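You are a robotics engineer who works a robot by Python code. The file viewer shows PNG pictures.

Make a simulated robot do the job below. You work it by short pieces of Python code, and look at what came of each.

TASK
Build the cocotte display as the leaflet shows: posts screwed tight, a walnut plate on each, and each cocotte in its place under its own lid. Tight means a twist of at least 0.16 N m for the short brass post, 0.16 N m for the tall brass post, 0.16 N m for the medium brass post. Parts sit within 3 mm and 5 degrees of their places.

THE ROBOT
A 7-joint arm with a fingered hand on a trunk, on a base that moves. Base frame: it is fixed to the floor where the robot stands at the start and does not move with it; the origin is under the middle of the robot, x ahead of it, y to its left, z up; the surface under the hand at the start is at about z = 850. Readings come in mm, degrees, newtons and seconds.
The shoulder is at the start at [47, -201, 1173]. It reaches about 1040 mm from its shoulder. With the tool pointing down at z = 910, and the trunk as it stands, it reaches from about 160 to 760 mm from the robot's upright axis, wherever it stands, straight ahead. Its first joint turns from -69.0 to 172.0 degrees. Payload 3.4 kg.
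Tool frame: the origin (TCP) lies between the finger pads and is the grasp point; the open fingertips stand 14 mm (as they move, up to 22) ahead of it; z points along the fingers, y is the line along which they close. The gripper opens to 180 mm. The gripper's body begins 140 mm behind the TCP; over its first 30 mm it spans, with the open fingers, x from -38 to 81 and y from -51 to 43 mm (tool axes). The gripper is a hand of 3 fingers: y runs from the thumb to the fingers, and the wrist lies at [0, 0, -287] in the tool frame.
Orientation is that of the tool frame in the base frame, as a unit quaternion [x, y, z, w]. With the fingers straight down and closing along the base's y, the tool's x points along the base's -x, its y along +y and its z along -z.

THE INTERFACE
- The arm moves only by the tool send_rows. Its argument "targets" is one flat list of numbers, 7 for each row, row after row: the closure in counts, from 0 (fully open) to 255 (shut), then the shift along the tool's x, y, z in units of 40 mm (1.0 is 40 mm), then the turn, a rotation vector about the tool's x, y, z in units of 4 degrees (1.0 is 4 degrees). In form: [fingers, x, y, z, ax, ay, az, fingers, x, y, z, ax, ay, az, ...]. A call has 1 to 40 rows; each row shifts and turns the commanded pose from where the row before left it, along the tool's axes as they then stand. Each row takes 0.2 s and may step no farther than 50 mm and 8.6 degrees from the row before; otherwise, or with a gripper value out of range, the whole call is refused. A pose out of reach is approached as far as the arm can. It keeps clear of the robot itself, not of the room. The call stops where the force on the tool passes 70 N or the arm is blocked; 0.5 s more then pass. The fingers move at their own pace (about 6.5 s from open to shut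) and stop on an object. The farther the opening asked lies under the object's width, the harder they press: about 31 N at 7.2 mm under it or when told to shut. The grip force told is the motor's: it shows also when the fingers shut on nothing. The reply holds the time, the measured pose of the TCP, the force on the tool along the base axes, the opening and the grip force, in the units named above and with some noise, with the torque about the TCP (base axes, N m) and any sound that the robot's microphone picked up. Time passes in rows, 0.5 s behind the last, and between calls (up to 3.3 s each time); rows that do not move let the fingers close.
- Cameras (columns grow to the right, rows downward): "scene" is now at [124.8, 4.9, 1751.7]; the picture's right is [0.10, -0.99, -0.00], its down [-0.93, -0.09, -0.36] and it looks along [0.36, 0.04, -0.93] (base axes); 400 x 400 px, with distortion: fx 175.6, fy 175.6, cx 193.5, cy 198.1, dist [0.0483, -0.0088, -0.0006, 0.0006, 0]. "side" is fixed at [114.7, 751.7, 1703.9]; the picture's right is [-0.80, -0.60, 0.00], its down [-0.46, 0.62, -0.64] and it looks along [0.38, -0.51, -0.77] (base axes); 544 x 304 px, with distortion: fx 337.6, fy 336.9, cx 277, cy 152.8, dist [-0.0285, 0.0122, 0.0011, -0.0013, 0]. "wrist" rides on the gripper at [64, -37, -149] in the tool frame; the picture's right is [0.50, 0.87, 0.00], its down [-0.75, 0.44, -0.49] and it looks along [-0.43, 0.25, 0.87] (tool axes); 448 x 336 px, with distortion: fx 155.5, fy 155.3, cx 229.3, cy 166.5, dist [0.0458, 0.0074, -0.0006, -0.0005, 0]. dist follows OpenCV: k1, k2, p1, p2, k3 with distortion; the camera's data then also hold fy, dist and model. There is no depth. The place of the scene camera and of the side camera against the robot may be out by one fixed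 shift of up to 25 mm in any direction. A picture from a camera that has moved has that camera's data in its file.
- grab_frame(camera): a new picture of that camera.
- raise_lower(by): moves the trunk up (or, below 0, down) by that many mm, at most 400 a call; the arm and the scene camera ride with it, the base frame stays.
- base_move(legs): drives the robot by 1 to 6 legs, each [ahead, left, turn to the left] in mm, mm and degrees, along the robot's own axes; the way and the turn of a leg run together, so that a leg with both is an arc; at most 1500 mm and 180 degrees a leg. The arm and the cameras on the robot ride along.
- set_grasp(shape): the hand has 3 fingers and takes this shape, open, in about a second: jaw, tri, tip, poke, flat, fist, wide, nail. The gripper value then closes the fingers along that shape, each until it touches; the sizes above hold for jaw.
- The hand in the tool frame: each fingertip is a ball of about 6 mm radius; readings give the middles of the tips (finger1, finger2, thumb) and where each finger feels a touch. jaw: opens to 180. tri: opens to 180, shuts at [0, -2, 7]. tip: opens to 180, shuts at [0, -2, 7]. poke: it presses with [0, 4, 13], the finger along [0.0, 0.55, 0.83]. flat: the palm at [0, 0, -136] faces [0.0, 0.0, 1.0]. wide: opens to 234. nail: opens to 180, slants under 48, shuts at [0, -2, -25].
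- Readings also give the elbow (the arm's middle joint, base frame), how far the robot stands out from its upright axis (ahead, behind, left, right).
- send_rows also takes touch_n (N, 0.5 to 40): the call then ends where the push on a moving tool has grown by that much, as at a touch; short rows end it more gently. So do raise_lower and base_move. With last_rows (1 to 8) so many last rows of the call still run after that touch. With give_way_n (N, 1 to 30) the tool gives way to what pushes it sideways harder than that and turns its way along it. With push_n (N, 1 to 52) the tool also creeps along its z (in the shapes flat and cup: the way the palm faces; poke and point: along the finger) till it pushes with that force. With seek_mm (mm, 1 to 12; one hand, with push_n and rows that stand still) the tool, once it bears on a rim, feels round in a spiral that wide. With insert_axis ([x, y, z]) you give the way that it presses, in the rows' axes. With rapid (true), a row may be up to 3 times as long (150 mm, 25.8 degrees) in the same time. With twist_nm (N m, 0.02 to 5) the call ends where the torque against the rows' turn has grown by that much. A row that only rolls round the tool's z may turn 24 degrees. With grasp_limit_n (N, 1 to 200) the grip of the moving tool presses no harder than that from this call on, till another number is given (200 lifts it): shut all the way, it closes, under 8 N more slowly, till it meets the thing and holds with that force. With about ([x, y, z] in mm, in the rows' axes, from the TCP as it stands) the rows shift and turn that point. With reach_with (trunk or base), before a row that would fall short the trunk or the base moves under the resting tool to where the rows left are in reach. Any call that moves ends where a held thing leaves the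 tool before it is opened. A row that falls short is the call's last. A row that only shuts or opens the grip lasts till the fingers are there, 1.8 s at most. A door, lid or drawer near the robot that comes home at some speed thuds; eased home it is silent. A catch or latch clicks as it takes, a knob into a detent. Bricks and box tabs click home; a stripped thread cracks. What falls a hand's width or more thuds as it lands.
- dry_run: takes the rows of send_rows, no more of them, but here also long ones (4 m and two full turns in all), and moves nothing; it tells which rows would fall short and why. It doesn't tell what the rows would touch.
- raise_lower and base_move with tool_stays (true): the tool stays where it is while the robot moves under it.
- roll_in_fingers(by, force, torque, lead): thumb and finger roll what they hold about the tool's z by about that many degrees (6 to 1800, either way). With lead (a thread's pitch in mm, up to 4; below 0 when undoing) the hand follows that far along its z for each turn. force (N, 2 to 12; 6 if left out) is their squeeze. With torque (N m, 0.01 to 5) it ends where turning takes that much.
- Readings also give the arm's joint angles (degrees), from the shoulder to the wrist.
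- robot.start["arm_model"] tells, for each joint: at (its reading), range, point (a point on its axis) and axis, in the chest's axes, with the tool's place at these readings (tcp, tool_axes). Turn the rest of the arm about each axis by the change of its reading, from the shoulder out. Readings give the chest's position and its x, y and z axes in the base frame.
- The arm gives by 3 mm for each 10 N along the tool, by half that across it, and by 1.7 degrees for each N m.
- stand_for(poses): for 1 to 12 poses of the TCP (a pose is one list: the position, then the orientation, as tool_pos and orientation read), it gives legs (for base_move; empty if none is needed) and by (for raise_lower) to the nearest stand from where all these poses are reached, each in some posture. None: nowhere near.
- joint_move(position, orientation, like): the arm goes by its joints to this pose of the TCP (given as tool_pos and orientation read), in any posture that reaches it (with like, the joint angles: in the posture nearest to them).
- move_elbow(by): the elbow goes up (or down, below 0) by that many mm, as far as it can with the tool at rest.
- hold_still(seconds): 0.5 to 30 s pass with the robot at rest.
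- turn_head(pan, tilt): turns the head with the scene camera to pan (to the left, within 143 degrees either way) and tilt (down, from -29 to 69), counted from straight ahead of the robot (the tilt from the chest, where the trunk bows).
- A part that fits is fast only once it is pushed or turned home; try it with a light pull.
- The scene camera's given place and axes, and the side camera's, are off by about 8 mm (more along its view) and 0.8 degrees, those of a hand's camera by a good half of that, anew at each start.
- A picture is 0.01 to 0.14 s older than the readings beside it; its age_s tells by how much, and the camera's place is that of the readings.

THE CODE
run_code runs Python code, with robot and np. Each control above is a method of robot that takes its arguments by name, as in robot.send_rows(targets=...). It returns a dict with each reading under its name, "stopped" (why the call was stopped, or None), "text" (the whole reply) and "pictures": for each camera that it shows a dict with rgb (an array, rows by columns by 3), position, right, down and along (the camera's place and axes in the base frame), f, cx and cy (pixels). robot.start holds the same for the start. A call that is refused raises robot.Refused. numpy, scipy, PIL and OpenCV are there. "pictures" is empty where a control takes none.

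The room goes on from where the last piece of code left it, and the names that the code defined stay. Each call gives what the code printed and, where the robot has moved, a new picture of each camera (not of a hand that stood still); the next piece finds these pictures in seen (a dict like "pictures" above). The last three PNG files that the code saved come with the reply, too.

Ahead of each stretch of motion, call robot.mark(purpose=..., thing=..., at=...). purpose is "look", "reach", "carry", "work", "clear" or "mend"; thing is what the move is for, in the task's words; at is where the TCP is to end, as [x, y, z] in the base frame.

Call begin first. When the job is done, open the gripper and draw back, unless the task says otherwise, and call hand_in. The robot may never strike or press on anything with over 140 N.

Request:
begin()

```text
The code runs in /workdir/runs/start0.
clock: 0.0
tool_pos: [585.9, 148.6, 1108.3]
orientation: [0.001, 1.0, 0.0, 0.0]
force: [0.3, 0.1, -0.2]
ft_torque: [0.02, 0.02, 0.0]
finger_gap: 179.9
grasp_force: 0.0
shape: jaw
fingertips: [[83.3, 48.3, 7.1], [-83.5, 47.8, 6.6], [-0.1, -95.7, 7.1]]
joint angles: [103.9, -3.8, -65.5, 72.8, 91.5, -115.3, -11.3]
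elbow: [422.5, -147.2, 1244.1]
trunk travel left (down, up): [-281.0, 261.0]
robot x, y, heading: [-0.2, -0.0, -0.3]
stands out: [679.0, 255.0, 238.0, 266.0]
chest position: [32.1, -0.6, 1174.0]
chest axes: [[0.9956, 0.0001, -0.0936], [0.0, 1.0, 0.0012], [0.0936, -0.0012, 0.9956]]
head pan, tilt: [5.8, 68.8]
at 0 s; pictures: scene, wrist, side
```

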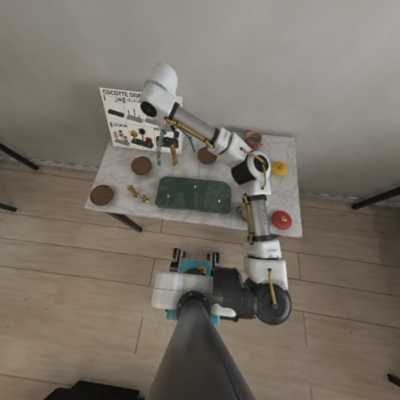

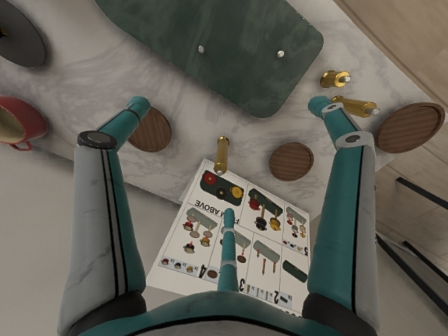

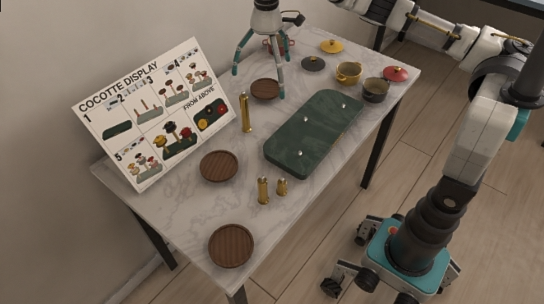

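```python
from PIL import Image
import cv2, json
print(robot.start.keys())
for k,v in robot.start.items():
    if k not in ('pictures','text'): print(k,v)
for c,p in robot.start['pictures'].items():
    print(c,{k:v for k,v in p.items() if k!='rgb'})
def up(img,name,box=None,s=4):
    if box is not None:
        img=img[box[1]:box[3],box[0]:box[2]]
    Image.fromarray(cv2.resize(img,None,fx=s,fy=s,interpolation=cv2.INTER_CUBIC)).save(name)
P=robot.start['pictures']
up(P['side']['rgb'],'a.png',s=3)
up(P['wrist']['rgb'],'b.png',s=3)
up(P['scene']['rgb'],'c.png',(70,60,320,260),s=6)
```

```text
dict_keys(['stopped', 'text', 'clock', 'tool_pos', 'orientation', 'force', 'ft_torque', 'finger_gap', 'grasp_force', 'shape', 'fingertips', 'joint angles', 'elbow', 'trunk travel left (down, up)', 'robot x, y, heading', 'stands out', 'chest position', 'chest axes', 'head pan, tilt', 'pictures', 'arm_model'])
stopped None
clock 0.0
tool_pos [585.9, 148.6, 1108.3]
orientation [0.001, 1.0, 0.0, 0.0]
force [0.3, 0.1, -0.2]
ft_torque [0.02, 0.02, 0.0]
finger_gap 179.9
grasp_force 0.0
shape jaw
fingertips [[83.3, 48.3, 7.1], [-83.5, 47.8, 6.6], [-0.1, -95.7, 7.1]]
joint angles [103.9, -3.8, -65.5, 72.8, 91.5, -115.3, -11.3]
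elbow [422.5, -147.2, 1244.1]
trunk travel left (down, up) [-281.0, 261.0]
robot x, y, heading [-0.2, -0.0, -0.3]
stands out [679.0, 255.0, 238.0, 266.0]
chest position [32.1, -0.6, 1174.0]
chest axes [[0.9956, 0.0001, -0.0936], [0.0, 1.0, 0.0012], [0.0936, -0.0012, 0.9956]]
head pan, tilt [5.8, 68.8]
arm_model {'at': [103.89, -3.77, -65.49, 72.79, 91.48, -115.31, -11.25], 'range': [[-66.0, 170.0], [-23.0, 147.0], [-147.0, 147.0], [2.0, 144.0], [-164.0, 164.0], [-115.0, 115.0], [-172.0, 172.0]], 'point': [[15.3, -124.7, 0.4], [15.3, -199.6, 0.5], [127.0, -192.0, 28.6], [382.5, -145.0, 106.6], [429.0, -50.8, 160.5], [526.2, 150.6, 273.4], [531.5, 150.5, 218.6]], 'axis': [[-0.0001, -1.0, 0.0012], [0.2439, -0.0012, -0.9698], [0.9677, 0.0659, 0.2433], [-0.1955, -0.4128, 0.8896], [0.1344, 0.8873, 0.4413], [0.9762, -0.1951, 0.095], [0.0966, -0.0015, -0.9953]], 'slides': [False, False, False, False, False, False, False], 'tcp': [554.0, 150.1, -12.5], 'tool_axes': [[-0.9953, -0.0001, -0.0966], [0.0001, 1.0, -0.0015], [0.0966, -0.0015, -0.9953]]}
scene {'position': array([ 124.8,    4.9, 1751.7]), 'right': array([ 0.1015, -0.9948, -0.0016]), 'down': array([-0.9287, -0.0942, -0.3588]), 'along': array([ 0.3568,  0.0379, -0.9334]), 'f': 175.6, 'cx': 193.5, 'cy': 198.1, 'fy': 175.6, 'dist': array([ 0.0483, -0.0088, -0.0006,  0.0006,  0.    ]), 'model': 'radial', 'age_s': 0.021}
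wrist {'position': array([ 522.2,  109.2, 1258. ]), 'right': array([-0.5003,  0.8658,  0.0013]), 'down': array([0.7538, 0.4348, 0.4927]), 'along': array([ 0.426 ,  0.2475, -0.8702]), 'f': 155.5, 'cx': 229.3, 'cy': 166.5, 'fy': 155.3, 'dist': array([ 0.0458,  0.0074, -0.0006, -0.0005,  0.    ]), 'model': 'radial', 'age_s': 0.036}
side {'position': array([ 114.7,  751.7, 1703.9]), 'right': array([-0.8012, -0.5984,  0.    ]), 'down': array([-0.4614,  0.6177, -0.6368]), 'along': array([ 0.3811, -0.5102, -0.771 ]), 'f': 337.6, 'cx': 277.0, 'cy': 152.8, 'fy': 336.9, 'dist': array([-0.0285,  0.0122,  0.0011, -0.0013,  0.    ]), 'model': 'radial', 'age_s': 0.029}
at 0 s; pictures: a.png, b.png, c.png
```

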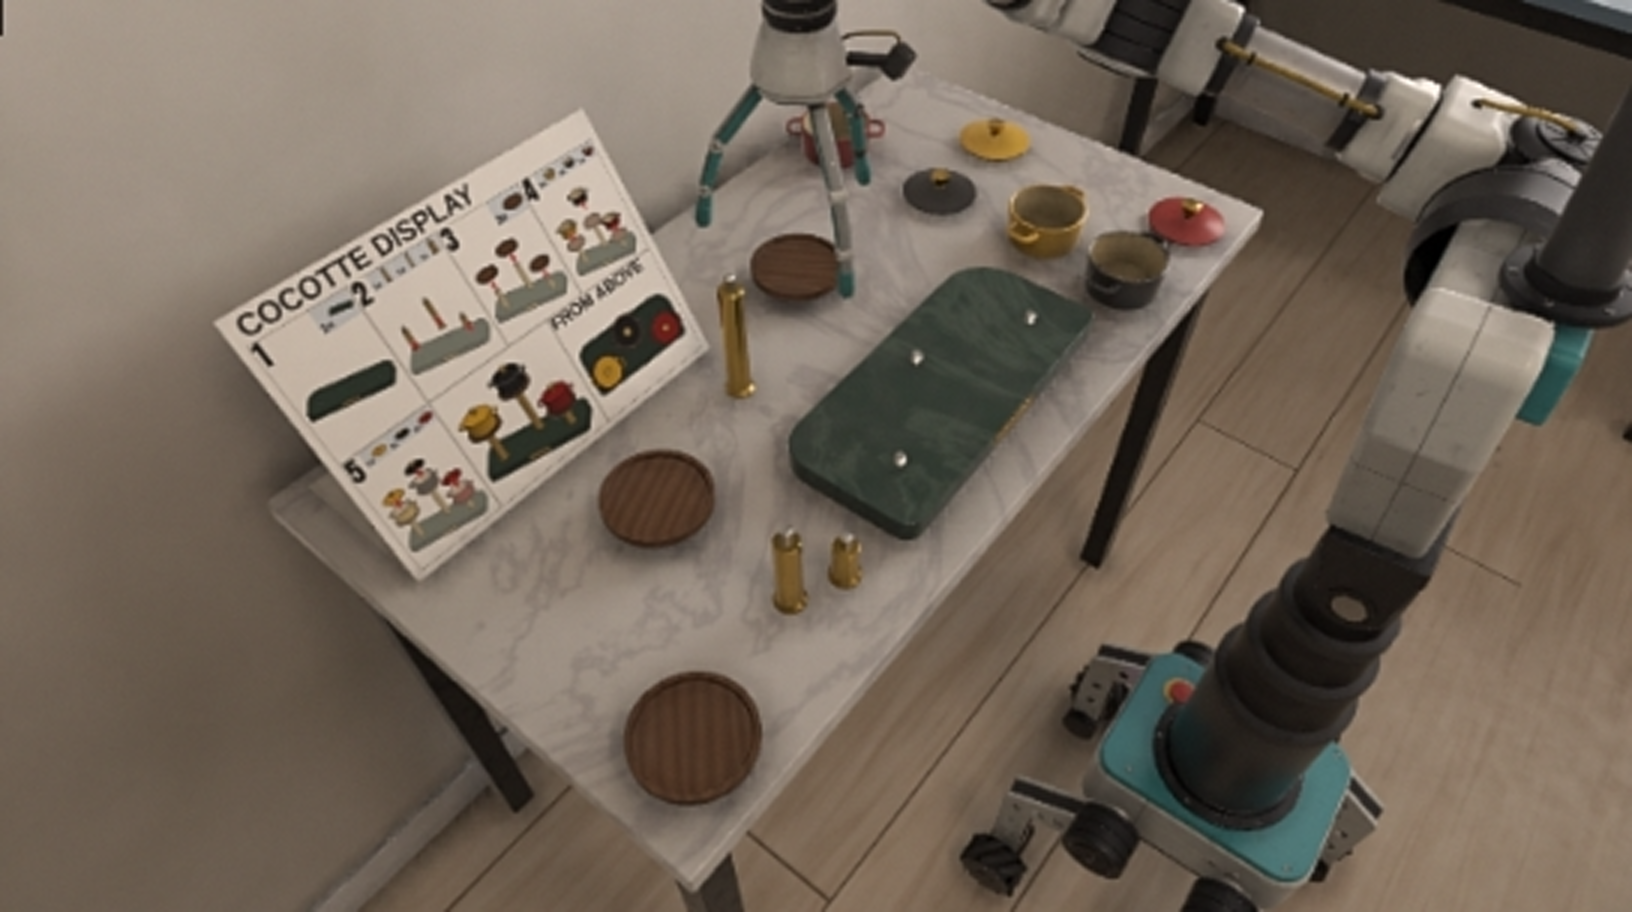

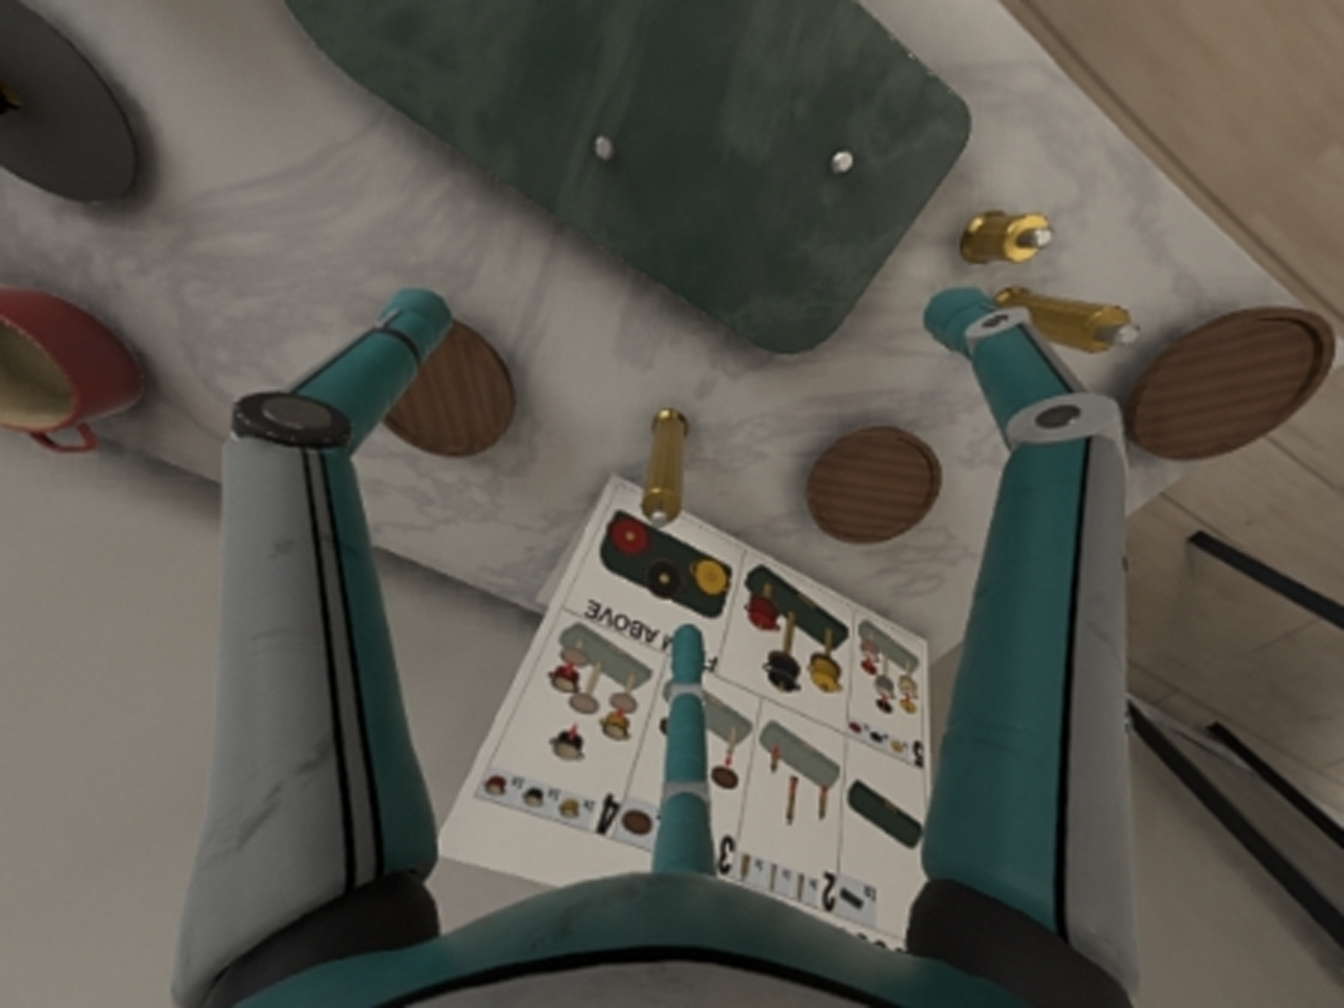

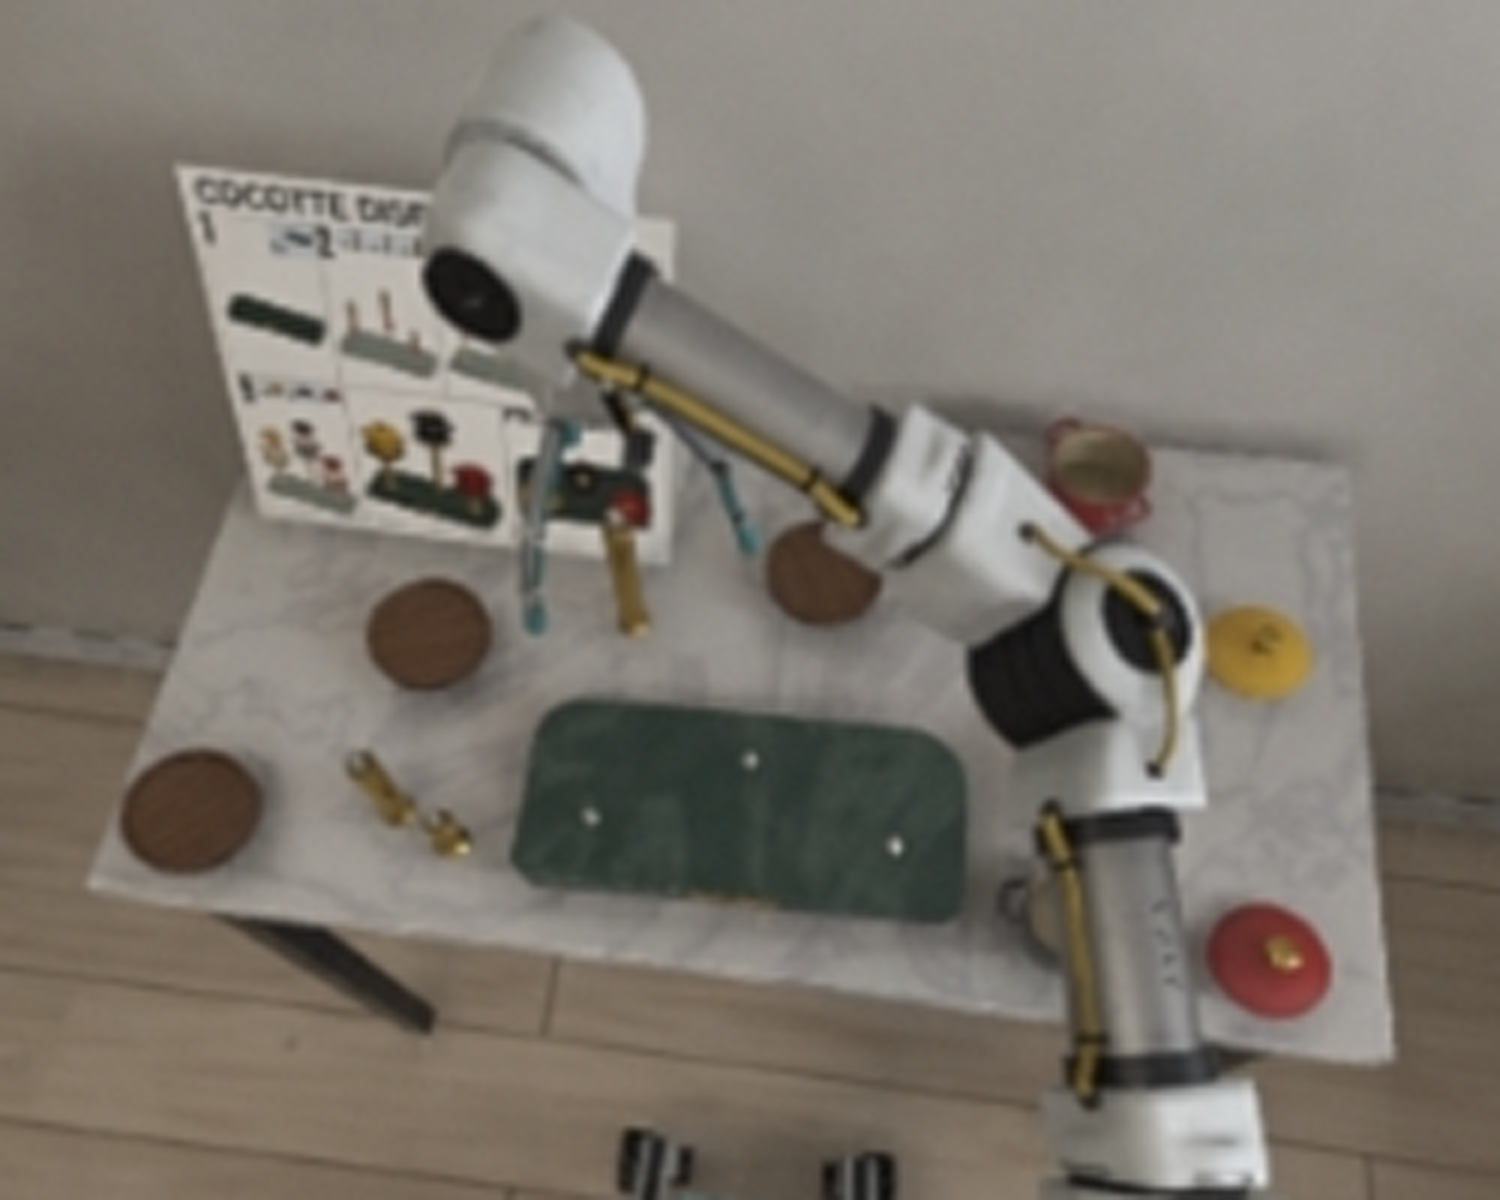

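```python
import time
def avg(cam,n=8):
    fs=[];p=None
    for i in range(n):
        r=robot.grab_frame(camera=cam)
        p=r['pictures'][cam]; fs.append(p['rgb'].astype(np.float32))
    q=dict(p); q['rgb']=np.clip(np.mean(fs,0)+.5,0,255).astype(np.uint8); q['std']=np.std(fs,0).mean()
    return q
t=time.time()
S0={c:avg(c,12) for c in ('scene','side','wrist')}
print(time.time()-t, [S0[c]['std'] for c in S0])
def rect(img,pts,W,H,name):
    M=cv2.getPerspectiveTransform(np.float32(pts),np.float32([[0,0],[W,0],[W,H],[0,H]]))
    o=cv2.warpPerspective(img,M,(W,H),flags=cv2.INTER_LANCZOS4)
    Image.fromarray(o).save(name)
rect(S0['side']['rgb'],np.array([[216,321],[582,109],[708,348],[419,579]])/3-1/3,1500,1050,'a.png')
up(np.ascontiguousarray(S0['wrist']['rgb'][150:320,140:320][::-1,::-1]),'b.png',s=8)
up(S0['side']['rgb'],'c.png',(180,20,430,280),s=6)
```

```text
6.323002815246582 [np.float32(0.71712106), np.float32(0.7166848), np.float32(3.9821634)]
at 0 s; pictures: a.png, b.png, c.png
```

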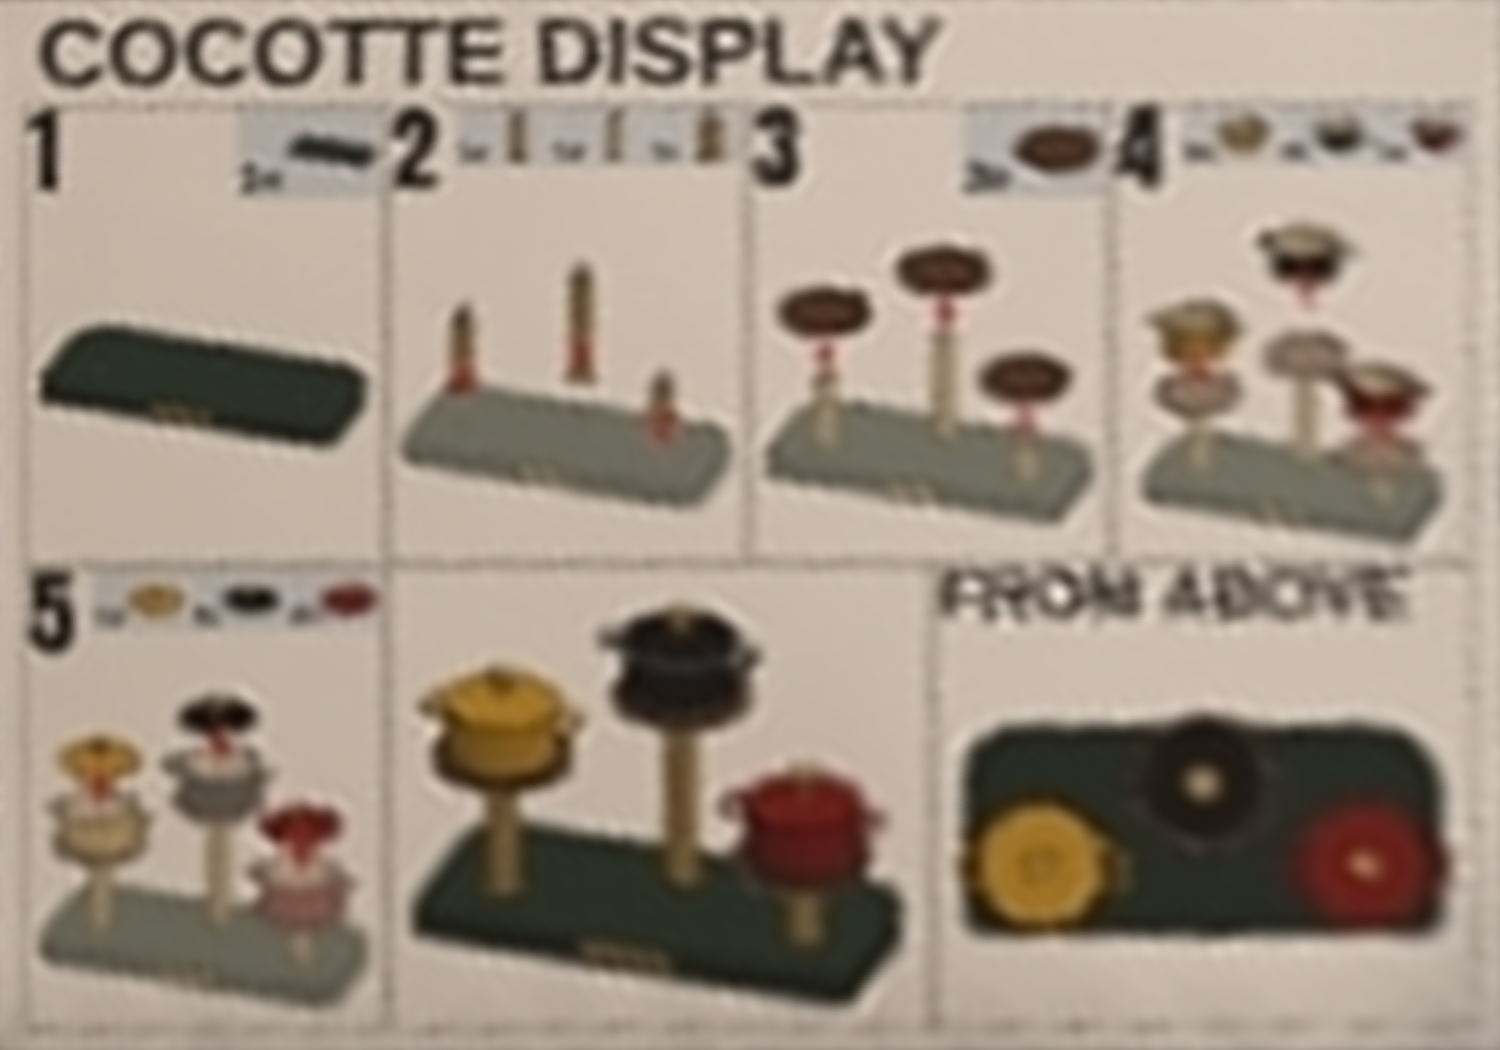

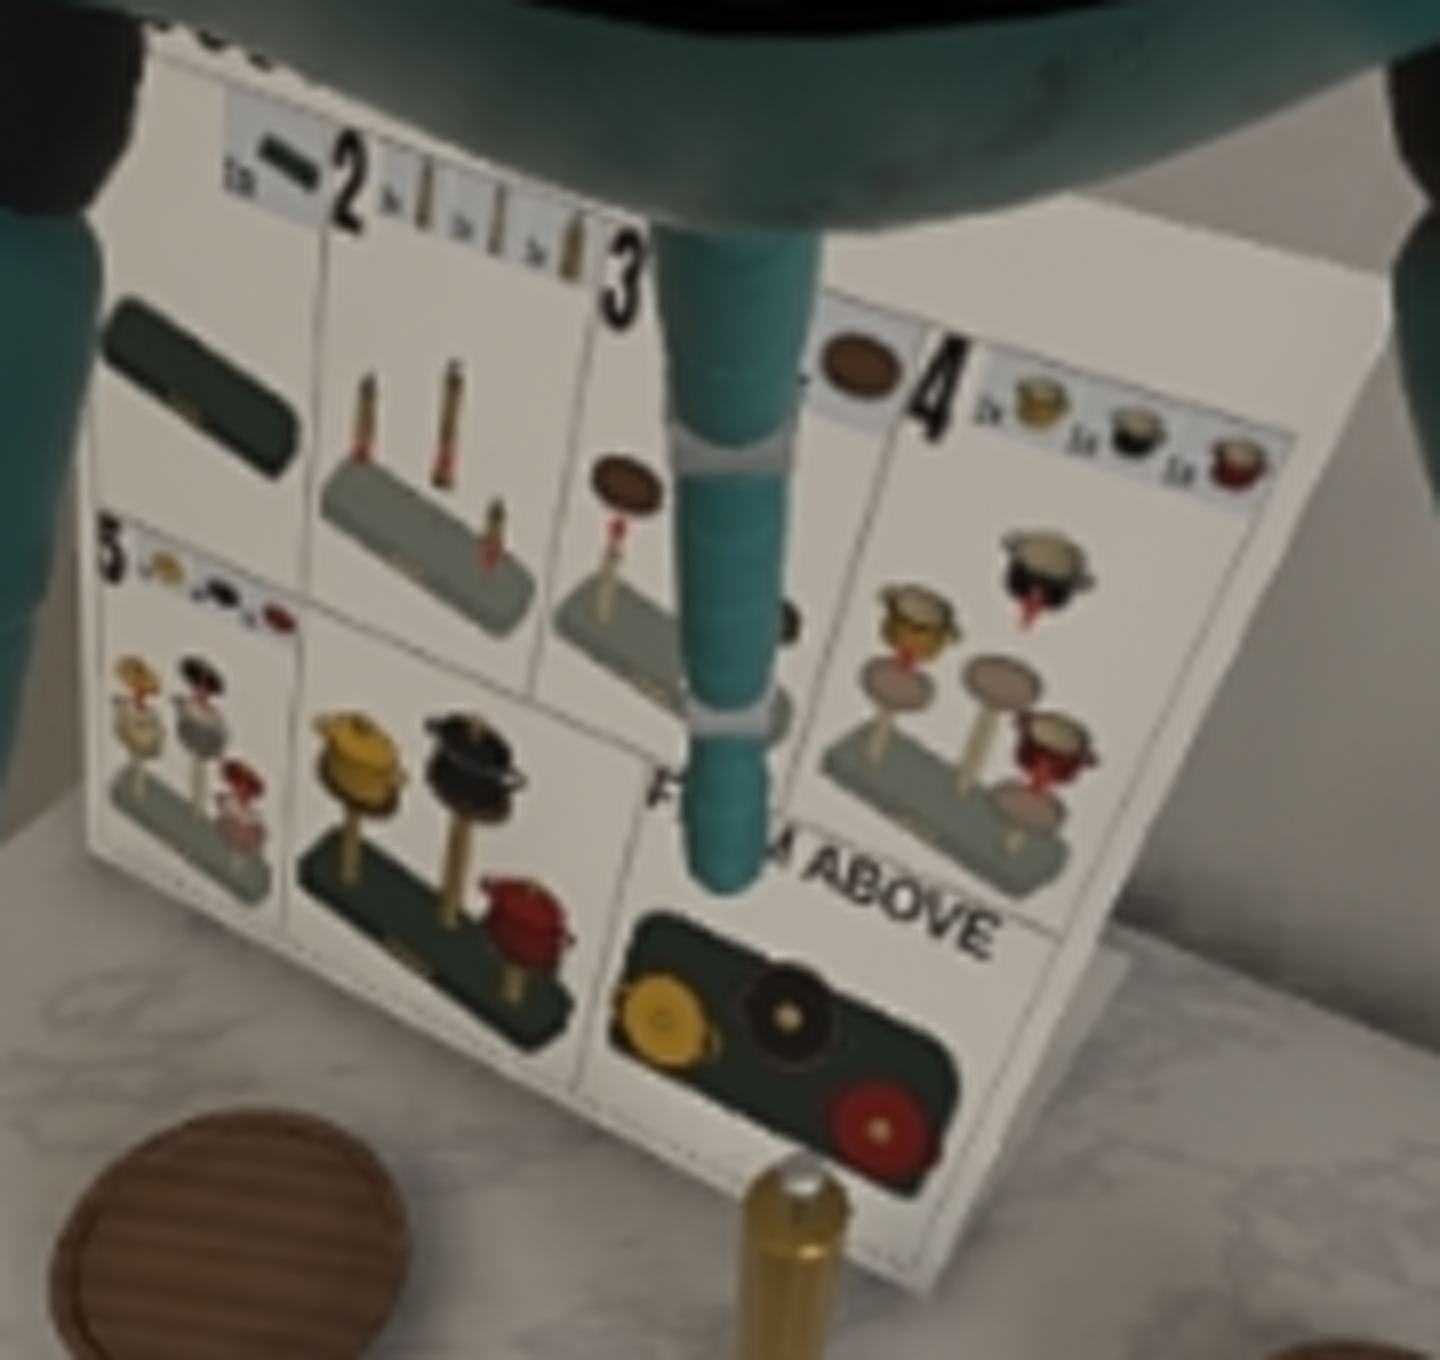

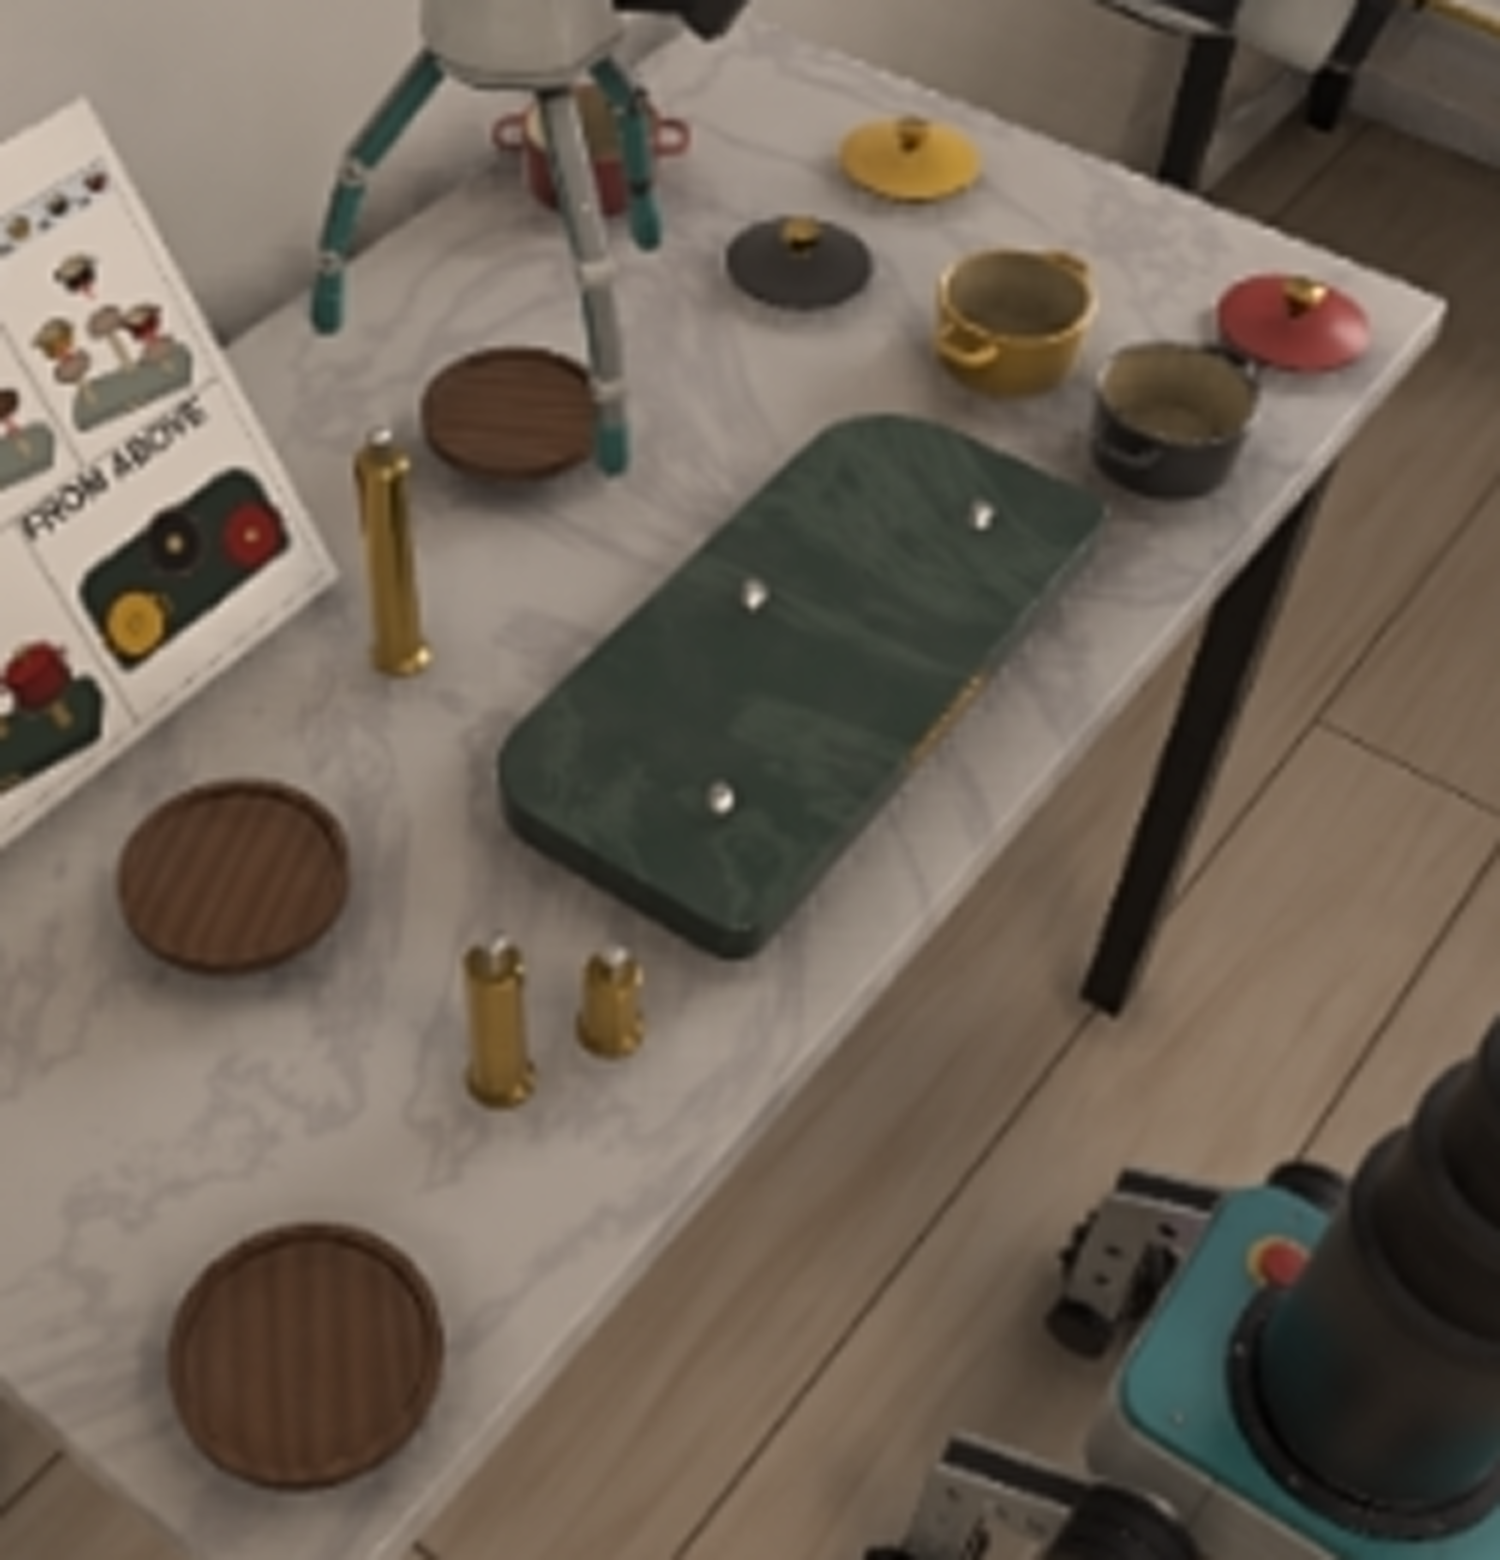

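```python
from scipy.spatial.transform import Rotation as Rot
from scipy.optimize import least_squares
np.set_printoptions(precision=2,suppress=True,linewidth=160)
def Kof(p): return np.array([[p['f'],0,p['cx']],[0,p['fy'],p['cy']],[0,0,1.]])
def Rof(p):
    R=np.array([p['right'],p['down'],p['along']],float).T
    u,s,vt=np.linalg.svd(R); return u@vt
def proj(p,X):
    X=np.atleast_2d(np.array(X,float)); c=(X-p['position'])@Rof(p)
    x=c[:,0]/c[:,2]; y=c[:,1]/c[:,2]; k1,k2,p1,p2,k3=p['dist']; r2=x*x+y*y
    d=1+k1*r2+k2*r2**2+k3*r2**3
    xd=x*d+2*p1*x*y+p2*(r2+2*x*x); yd=y*d+p1*(r2+2*y*y)+2*p2*x*y
    return np.stack([p['f']*xd+p['cx'],p['fy']*yd+p['cy']],1)
def ray(p,uv):
    uv=np.array(uv,float).reshape(-1,1,2)
    n=cv2.undistortPointsIter(uv,Kof(p),np.array(p['dist'],float),None,None,(3,100,1e-9)).reshape(-1,2)
    d=np.c_[n,np.ones(len(n))]@Rof(p).T
    return d/np.linalg.norm(d,axis=1,keepdims=True)
def onz(p,uv,z):
    d=ray(p,uv); t=(z-p['position'][2])/d[:,2]; return p['position']+d*t[:,None]
def tri(obs):
    A=np.zeros((3,3));b=np.zeros(3)
    for p,uv in obs:
        d=ray(p,uv)[0]; M=np.eye(3)-np.outer(d,d); A+=M; b+=M@p['position']
    X=np.linalg.solve(A,b); return X,[ (proj(p,X)[0]-uv).round(1).tolist() for p,uv in obs]
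def tiles(img,cs,name,h=12,s=16,ncol=4,marks=None,gain=1.3):
    T=[]
    for i,c in enumerate(cs):
        u,v=int(round(c[0])),int(round(c[1]))
        pad=cv2.copyMakeBorder(img,h,h,h,h,cv2.BORDER_CONSTANT)
        t=pad[v:v+2*h+1,u:u+2*h+1]
        t=cv2.resize(np.clip(t*gain,0,255).astype(np.uint8),None,fx=s,fy=s,interpolation=cv2.INTER_CUBIC)
        for k in range(-h,h+1):
            if (u+k)%5==0:
                x=int((k+h+.5)*s); cv2.line(t,(x,0),(x,8),(0,255,255),1); cv2.putText(t,str(u+k),(x-12,20),0,.4,(0,255,255),1)
            if (v+k)%5==0:
                y=int((k+h+.5)*s); cv2.line(t,(0,y),(8,y),(0,255,255),1); cv2.putText(t,str(v+k),(10,y+4),0,.4,(0,255,255),1)
        ms=[c] if marks is None else marks
        for m in ms:
            x=(m[0]-u+h+.5)*s; y=(m[1]-v+h+.5)*s
            if 0<=x<t.shape[1] and 0<=y<t.shape[0]: cv2.circle(t,(int(x),int(y)),2,(255,0,255),-1)
        T.append(t)
    while len(T)%ncol: T.append(np.zeros_like(T[0]))
    Image.fromarray(np.vstack([np.hstack(T[i:i+ncol]) for i in range(0,len(T),ncol)])).save(name)
def tipsW(r):
    return np.array(r['tool_pos'])+Rot.from_quat(r['orientation']).apply(np.array(r['fingertips']))
tw=tipsW(robot.start); print(tw)
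for c in S0: print(c,proj(S0[c],tw))
f6=lambda x,y,x0,y0,s:((x+.5)/s-.5+x0,(y+.5)/s-.5+y0)
sd={'sL':f6(721,797,180,20,6),'sM':f6(754,594,180,20,6),'sR':f6(982,514,180,20,6),'pT':f6(380,436,180,20,6),'pM':f6(497,943,180,20,6),'pS':f6(617,956,180,20,6)}
sc={'sL':f6(591,816,70,60,6),'sM':f6(750,760,70,60,6),'sR':f6(896,846,70,60,6),'pT':f6(614,514,70,60,6),'pM':f6(354,760,70,60,6),'pS':f6(434,820,70,60,6)}
wr={'sL':f6(842,161,0,0,3),'sM':f6(603,147,0,0,3),'pT':f6(659,516,0,0,3),'pM':f6(1130,333,0,0,3),'pS':f6(1041,237,0,0,3)}
for k in sd:
    o=[(S0['side'],sd[k]),(S0['scene'],sc[k])]
    print(k,tri(o))
    if k in wr: print('   ',tri(o+[(S0['wrist'],wr[k])]))
tiles(S0['side']['rgb'],list(sd.values())+list(proj(S0['side'],tw)),'a.png',ncol=3)
tiles(S0['scene']['rgb'],list(sc.values())+list(proj(S0['scene'],tw)),'b.png',ncol=3)
tiles(S0['wrist']['rgb'],list(wr.values())+list(proj(S0['wrist'],tw)),'c.png',h=16,s=12)
```

```text
[[ 502.7   197.07 1101.2 ]
 [ 669.5   196.23 1101.7 ]
 [ 585.81   52.9  1101.2 ]]
scene [[157.81 166.19]
 [164.18 134.47]
 [193.53 152.7 ]]
side [[284.92 101.02]
 [237.6   77.24]
 [290.67  63.78]]
wrist [[320.08 109.53]
 [230.32 217.38]
 [143.5  109.43]]
sL (array([455.39, 174.08, 895.95]), [[0.7, 0.6], [0.0, -0.5]])
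    (array([450.14, 174.22, 902.76]), [[2.2, -0.0], [-0.3, -0.1], [-1.2, 4.1]])
sM (array([523.23,  40.95, 897.15]), [[0.7, 0.6], [0.0, -0.6]])
    (array([516.5 ,  43.96, 905.27]), [[2.1, 0.3], [-0.7, -0.2], [-1.4, 3.4]])
sR (array([452.86, -92.43, 899.71]), [[0.6, 0.5], [0.0, -0.5]])
pT (array([ 676.89,  171.06, 1023.16]), [[0.5, 0.6], [-0.0, -0.5]])
    (array([ 669.96,  170.25, 1022.01]), [[2.5, 1.6], [-0.0, 0.8], [-1.8, 6.7]])
pM (array([455.18, 357.15, 971.86]), [[0.8, 0.6], [0.0, -0.5]])
    (array([450.72, 355.  , 973.92]), [[2.6, 0.5], [0.1, 0.2], [-1.6, 4.8]])
pS (array([429.44, 300.98, 919.59]), [[0.8, 0.6], [0.0, -0.6]])
    (array([425.51, 299.82, 923.55]), [[2.2, 0.3], [-0.1, -0.1], [-1.4, 3.6]])
at 0 s; pictures: a.png, b.png, c.png
```

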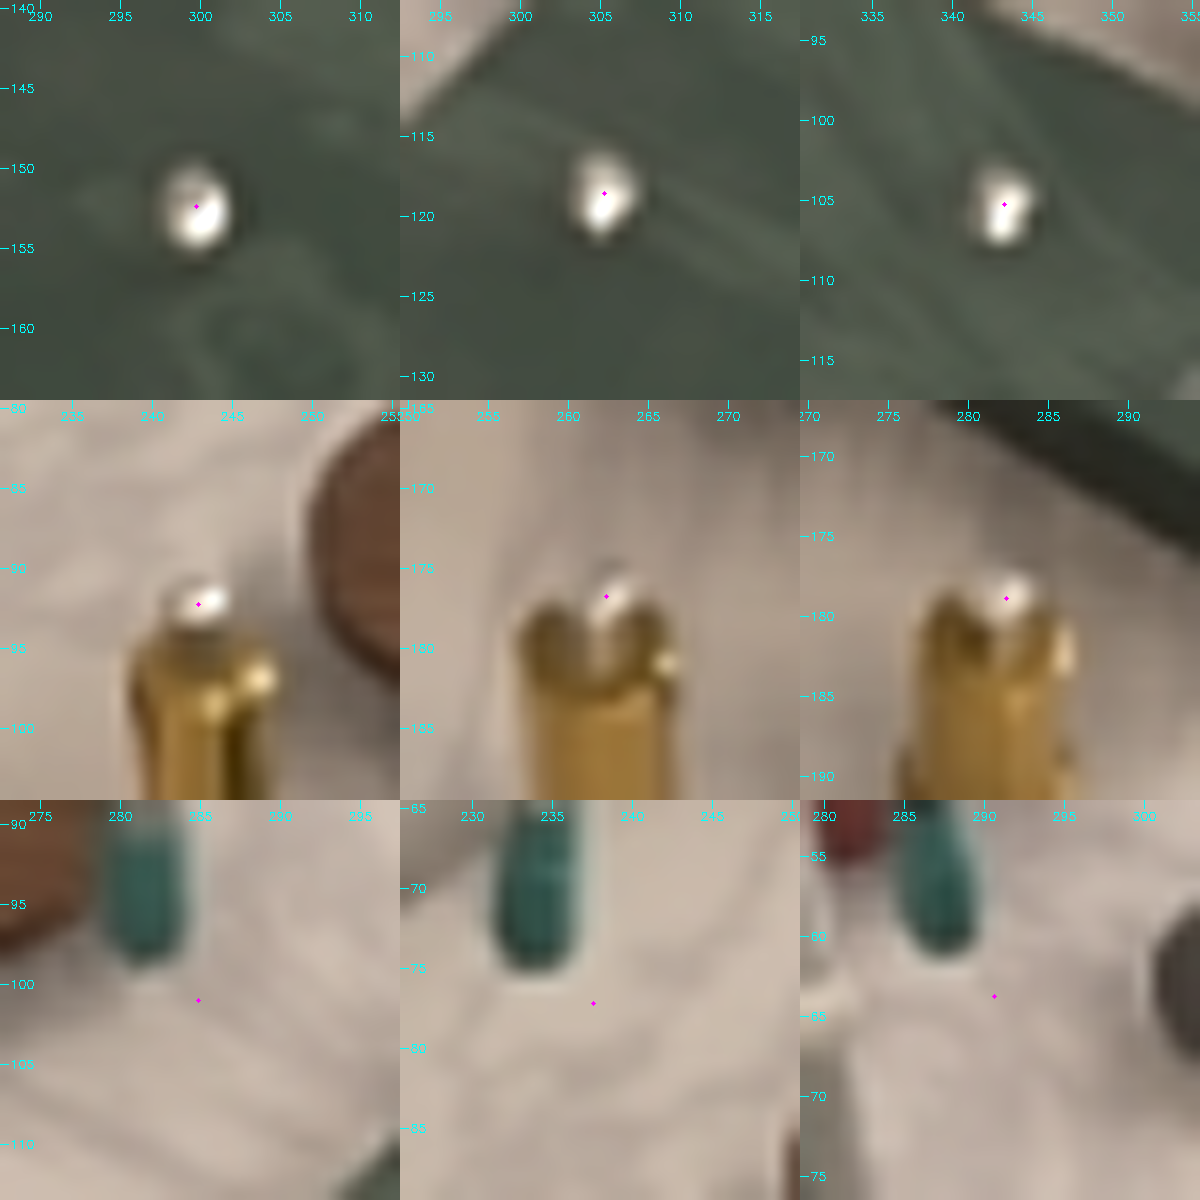

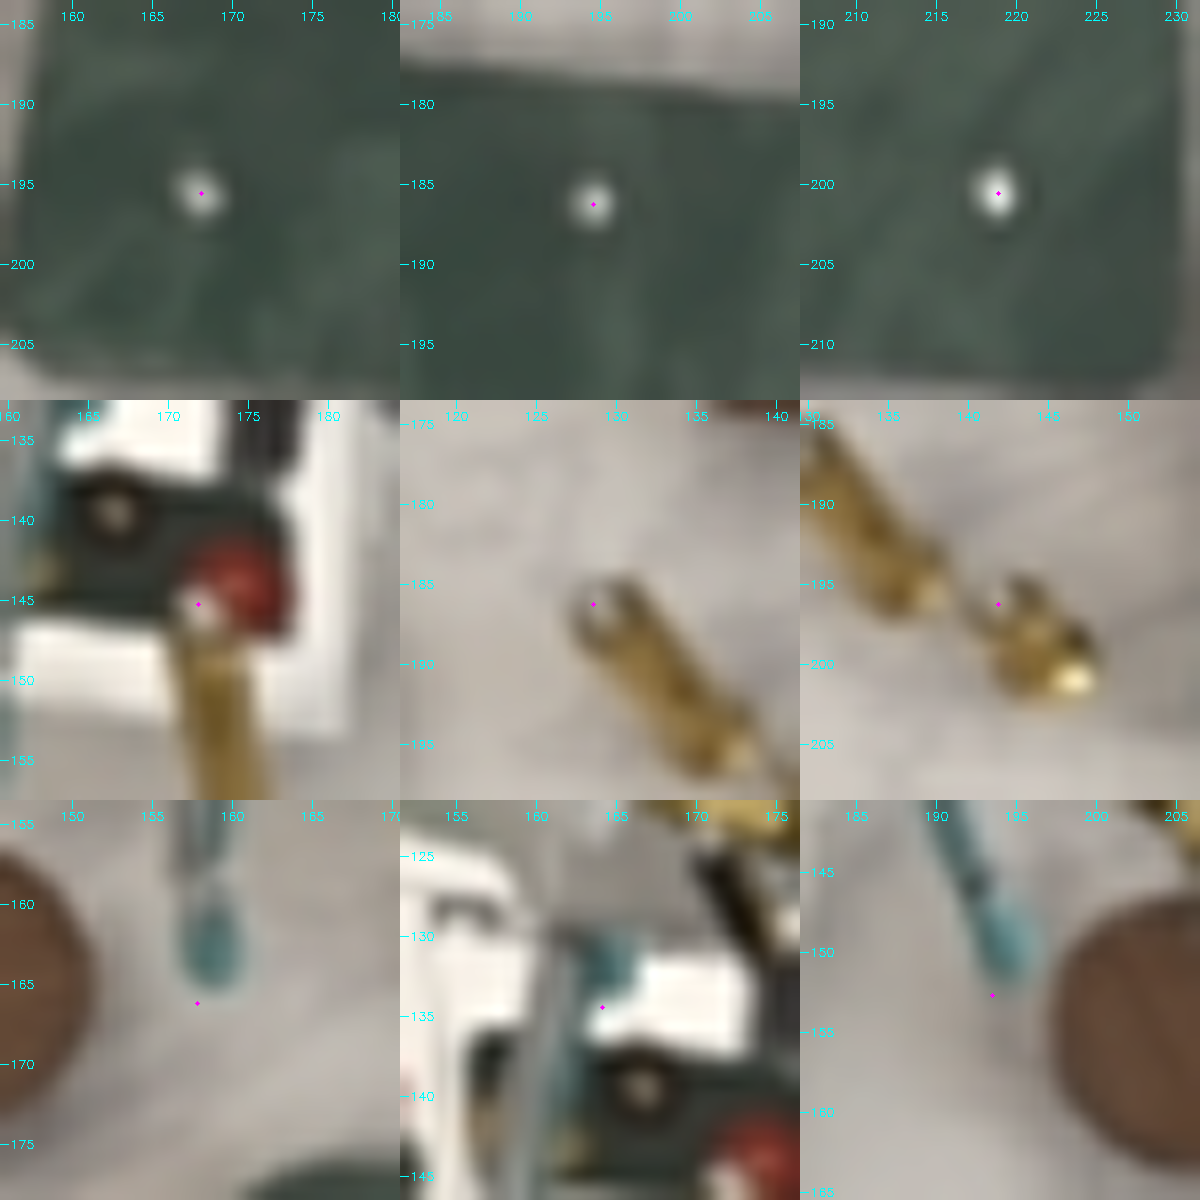

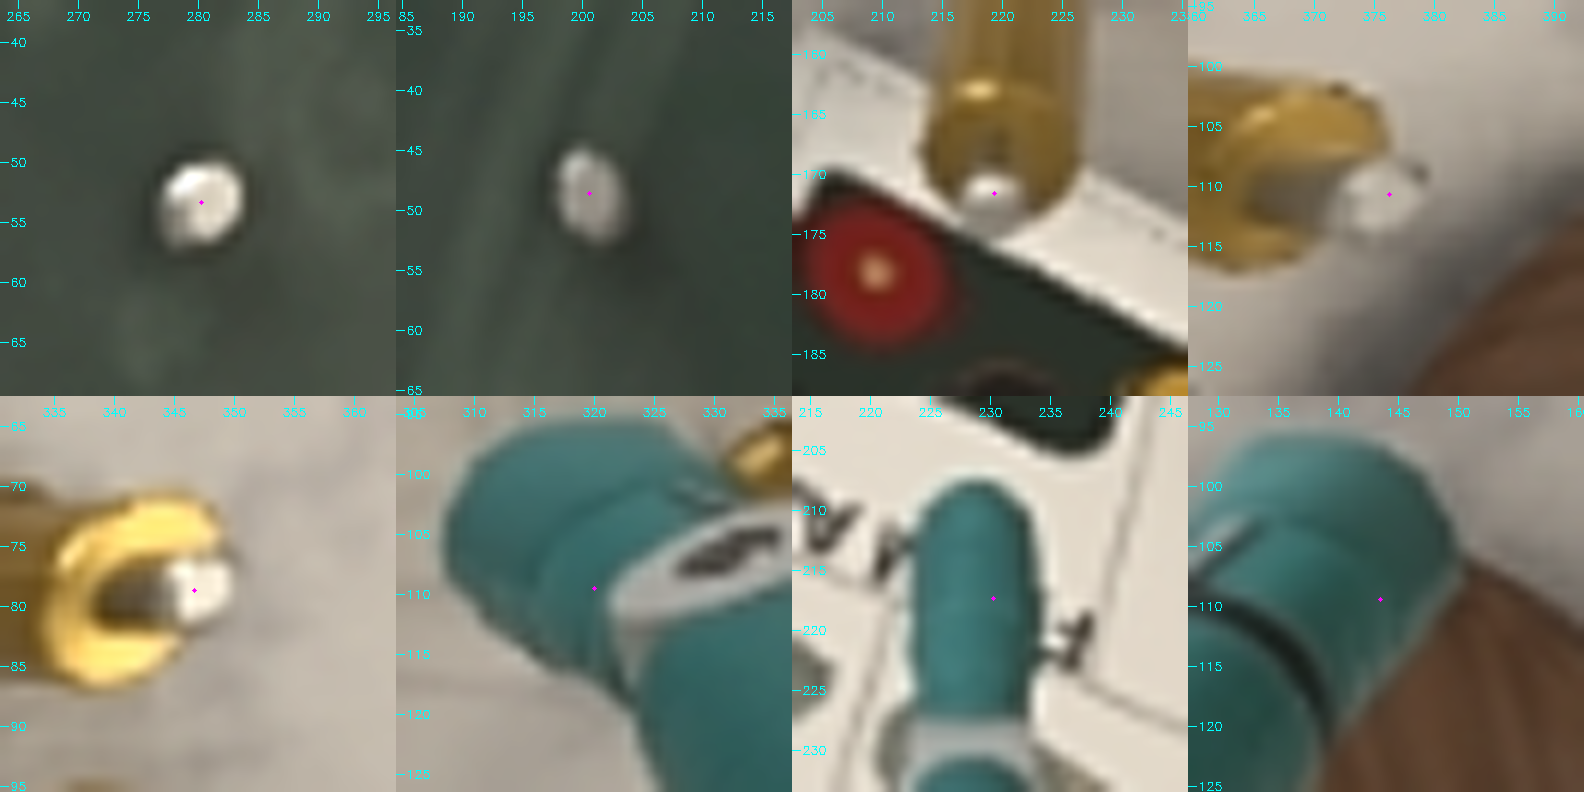

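```python
f3=lambda x,y:f6(x,y,0,0,3)
sd2={'Lbl':f3(419,579),'Lbr':f3(708,348),'Ltr':f3(582,109),'Ltl':f3(216,321),'Lk':f6(175,543,180,20,6),'Lr':f6(253,535,180,20,6),'Ly':f6(135,623,180,20,6),'Tfl':f3(694,880),'Tfr':f3(1262,211),'Tbl':f3(271,502),'kR':f6(1305,290,180,20,6),'kY':f6(912,127,180,20,6)}
sc2={'Lbl':f6(259,518,70,60,6),'Lbr':f6(669,565,70,60,6),'Ltr':f6(675,219,70,60,6),'Ltl':f6(175,162,70,60,6),'Lk':(166.7,139.4),'Lr':(174,143.7),'Ly':(161,143.5),'Tfl':f6(88,884,70,60,6),'Tfr':f6(1392,1058,70,60,6),'Tbr':f6(1346,468,70,60,6),'kR':f6(1283,952,70,60,6),'kY':f6(1268,636,70,60,6)}
wr2={'Lbl':f3(928,640),'Lbr':f3(613,475),'Ltr':f3(440,857),'Lk':f3(664,578),'Lr':(209.5,178.3),'Ly':f3(710,577)}
tiles(S0['side']['rgb'],list(sd2.values()),'a.png',ncol=4)
tiles(S0['scene']['rgb'],list(sc2.values()),'b.png',ncol=4,gain=1.1)
tiles(S0['wrist']['rgb'],list(wr2.values()),'c.png',ncol=3,gain=1.1)
```

```text
at 0 s; pictures: a.png, b.png, c.png
```

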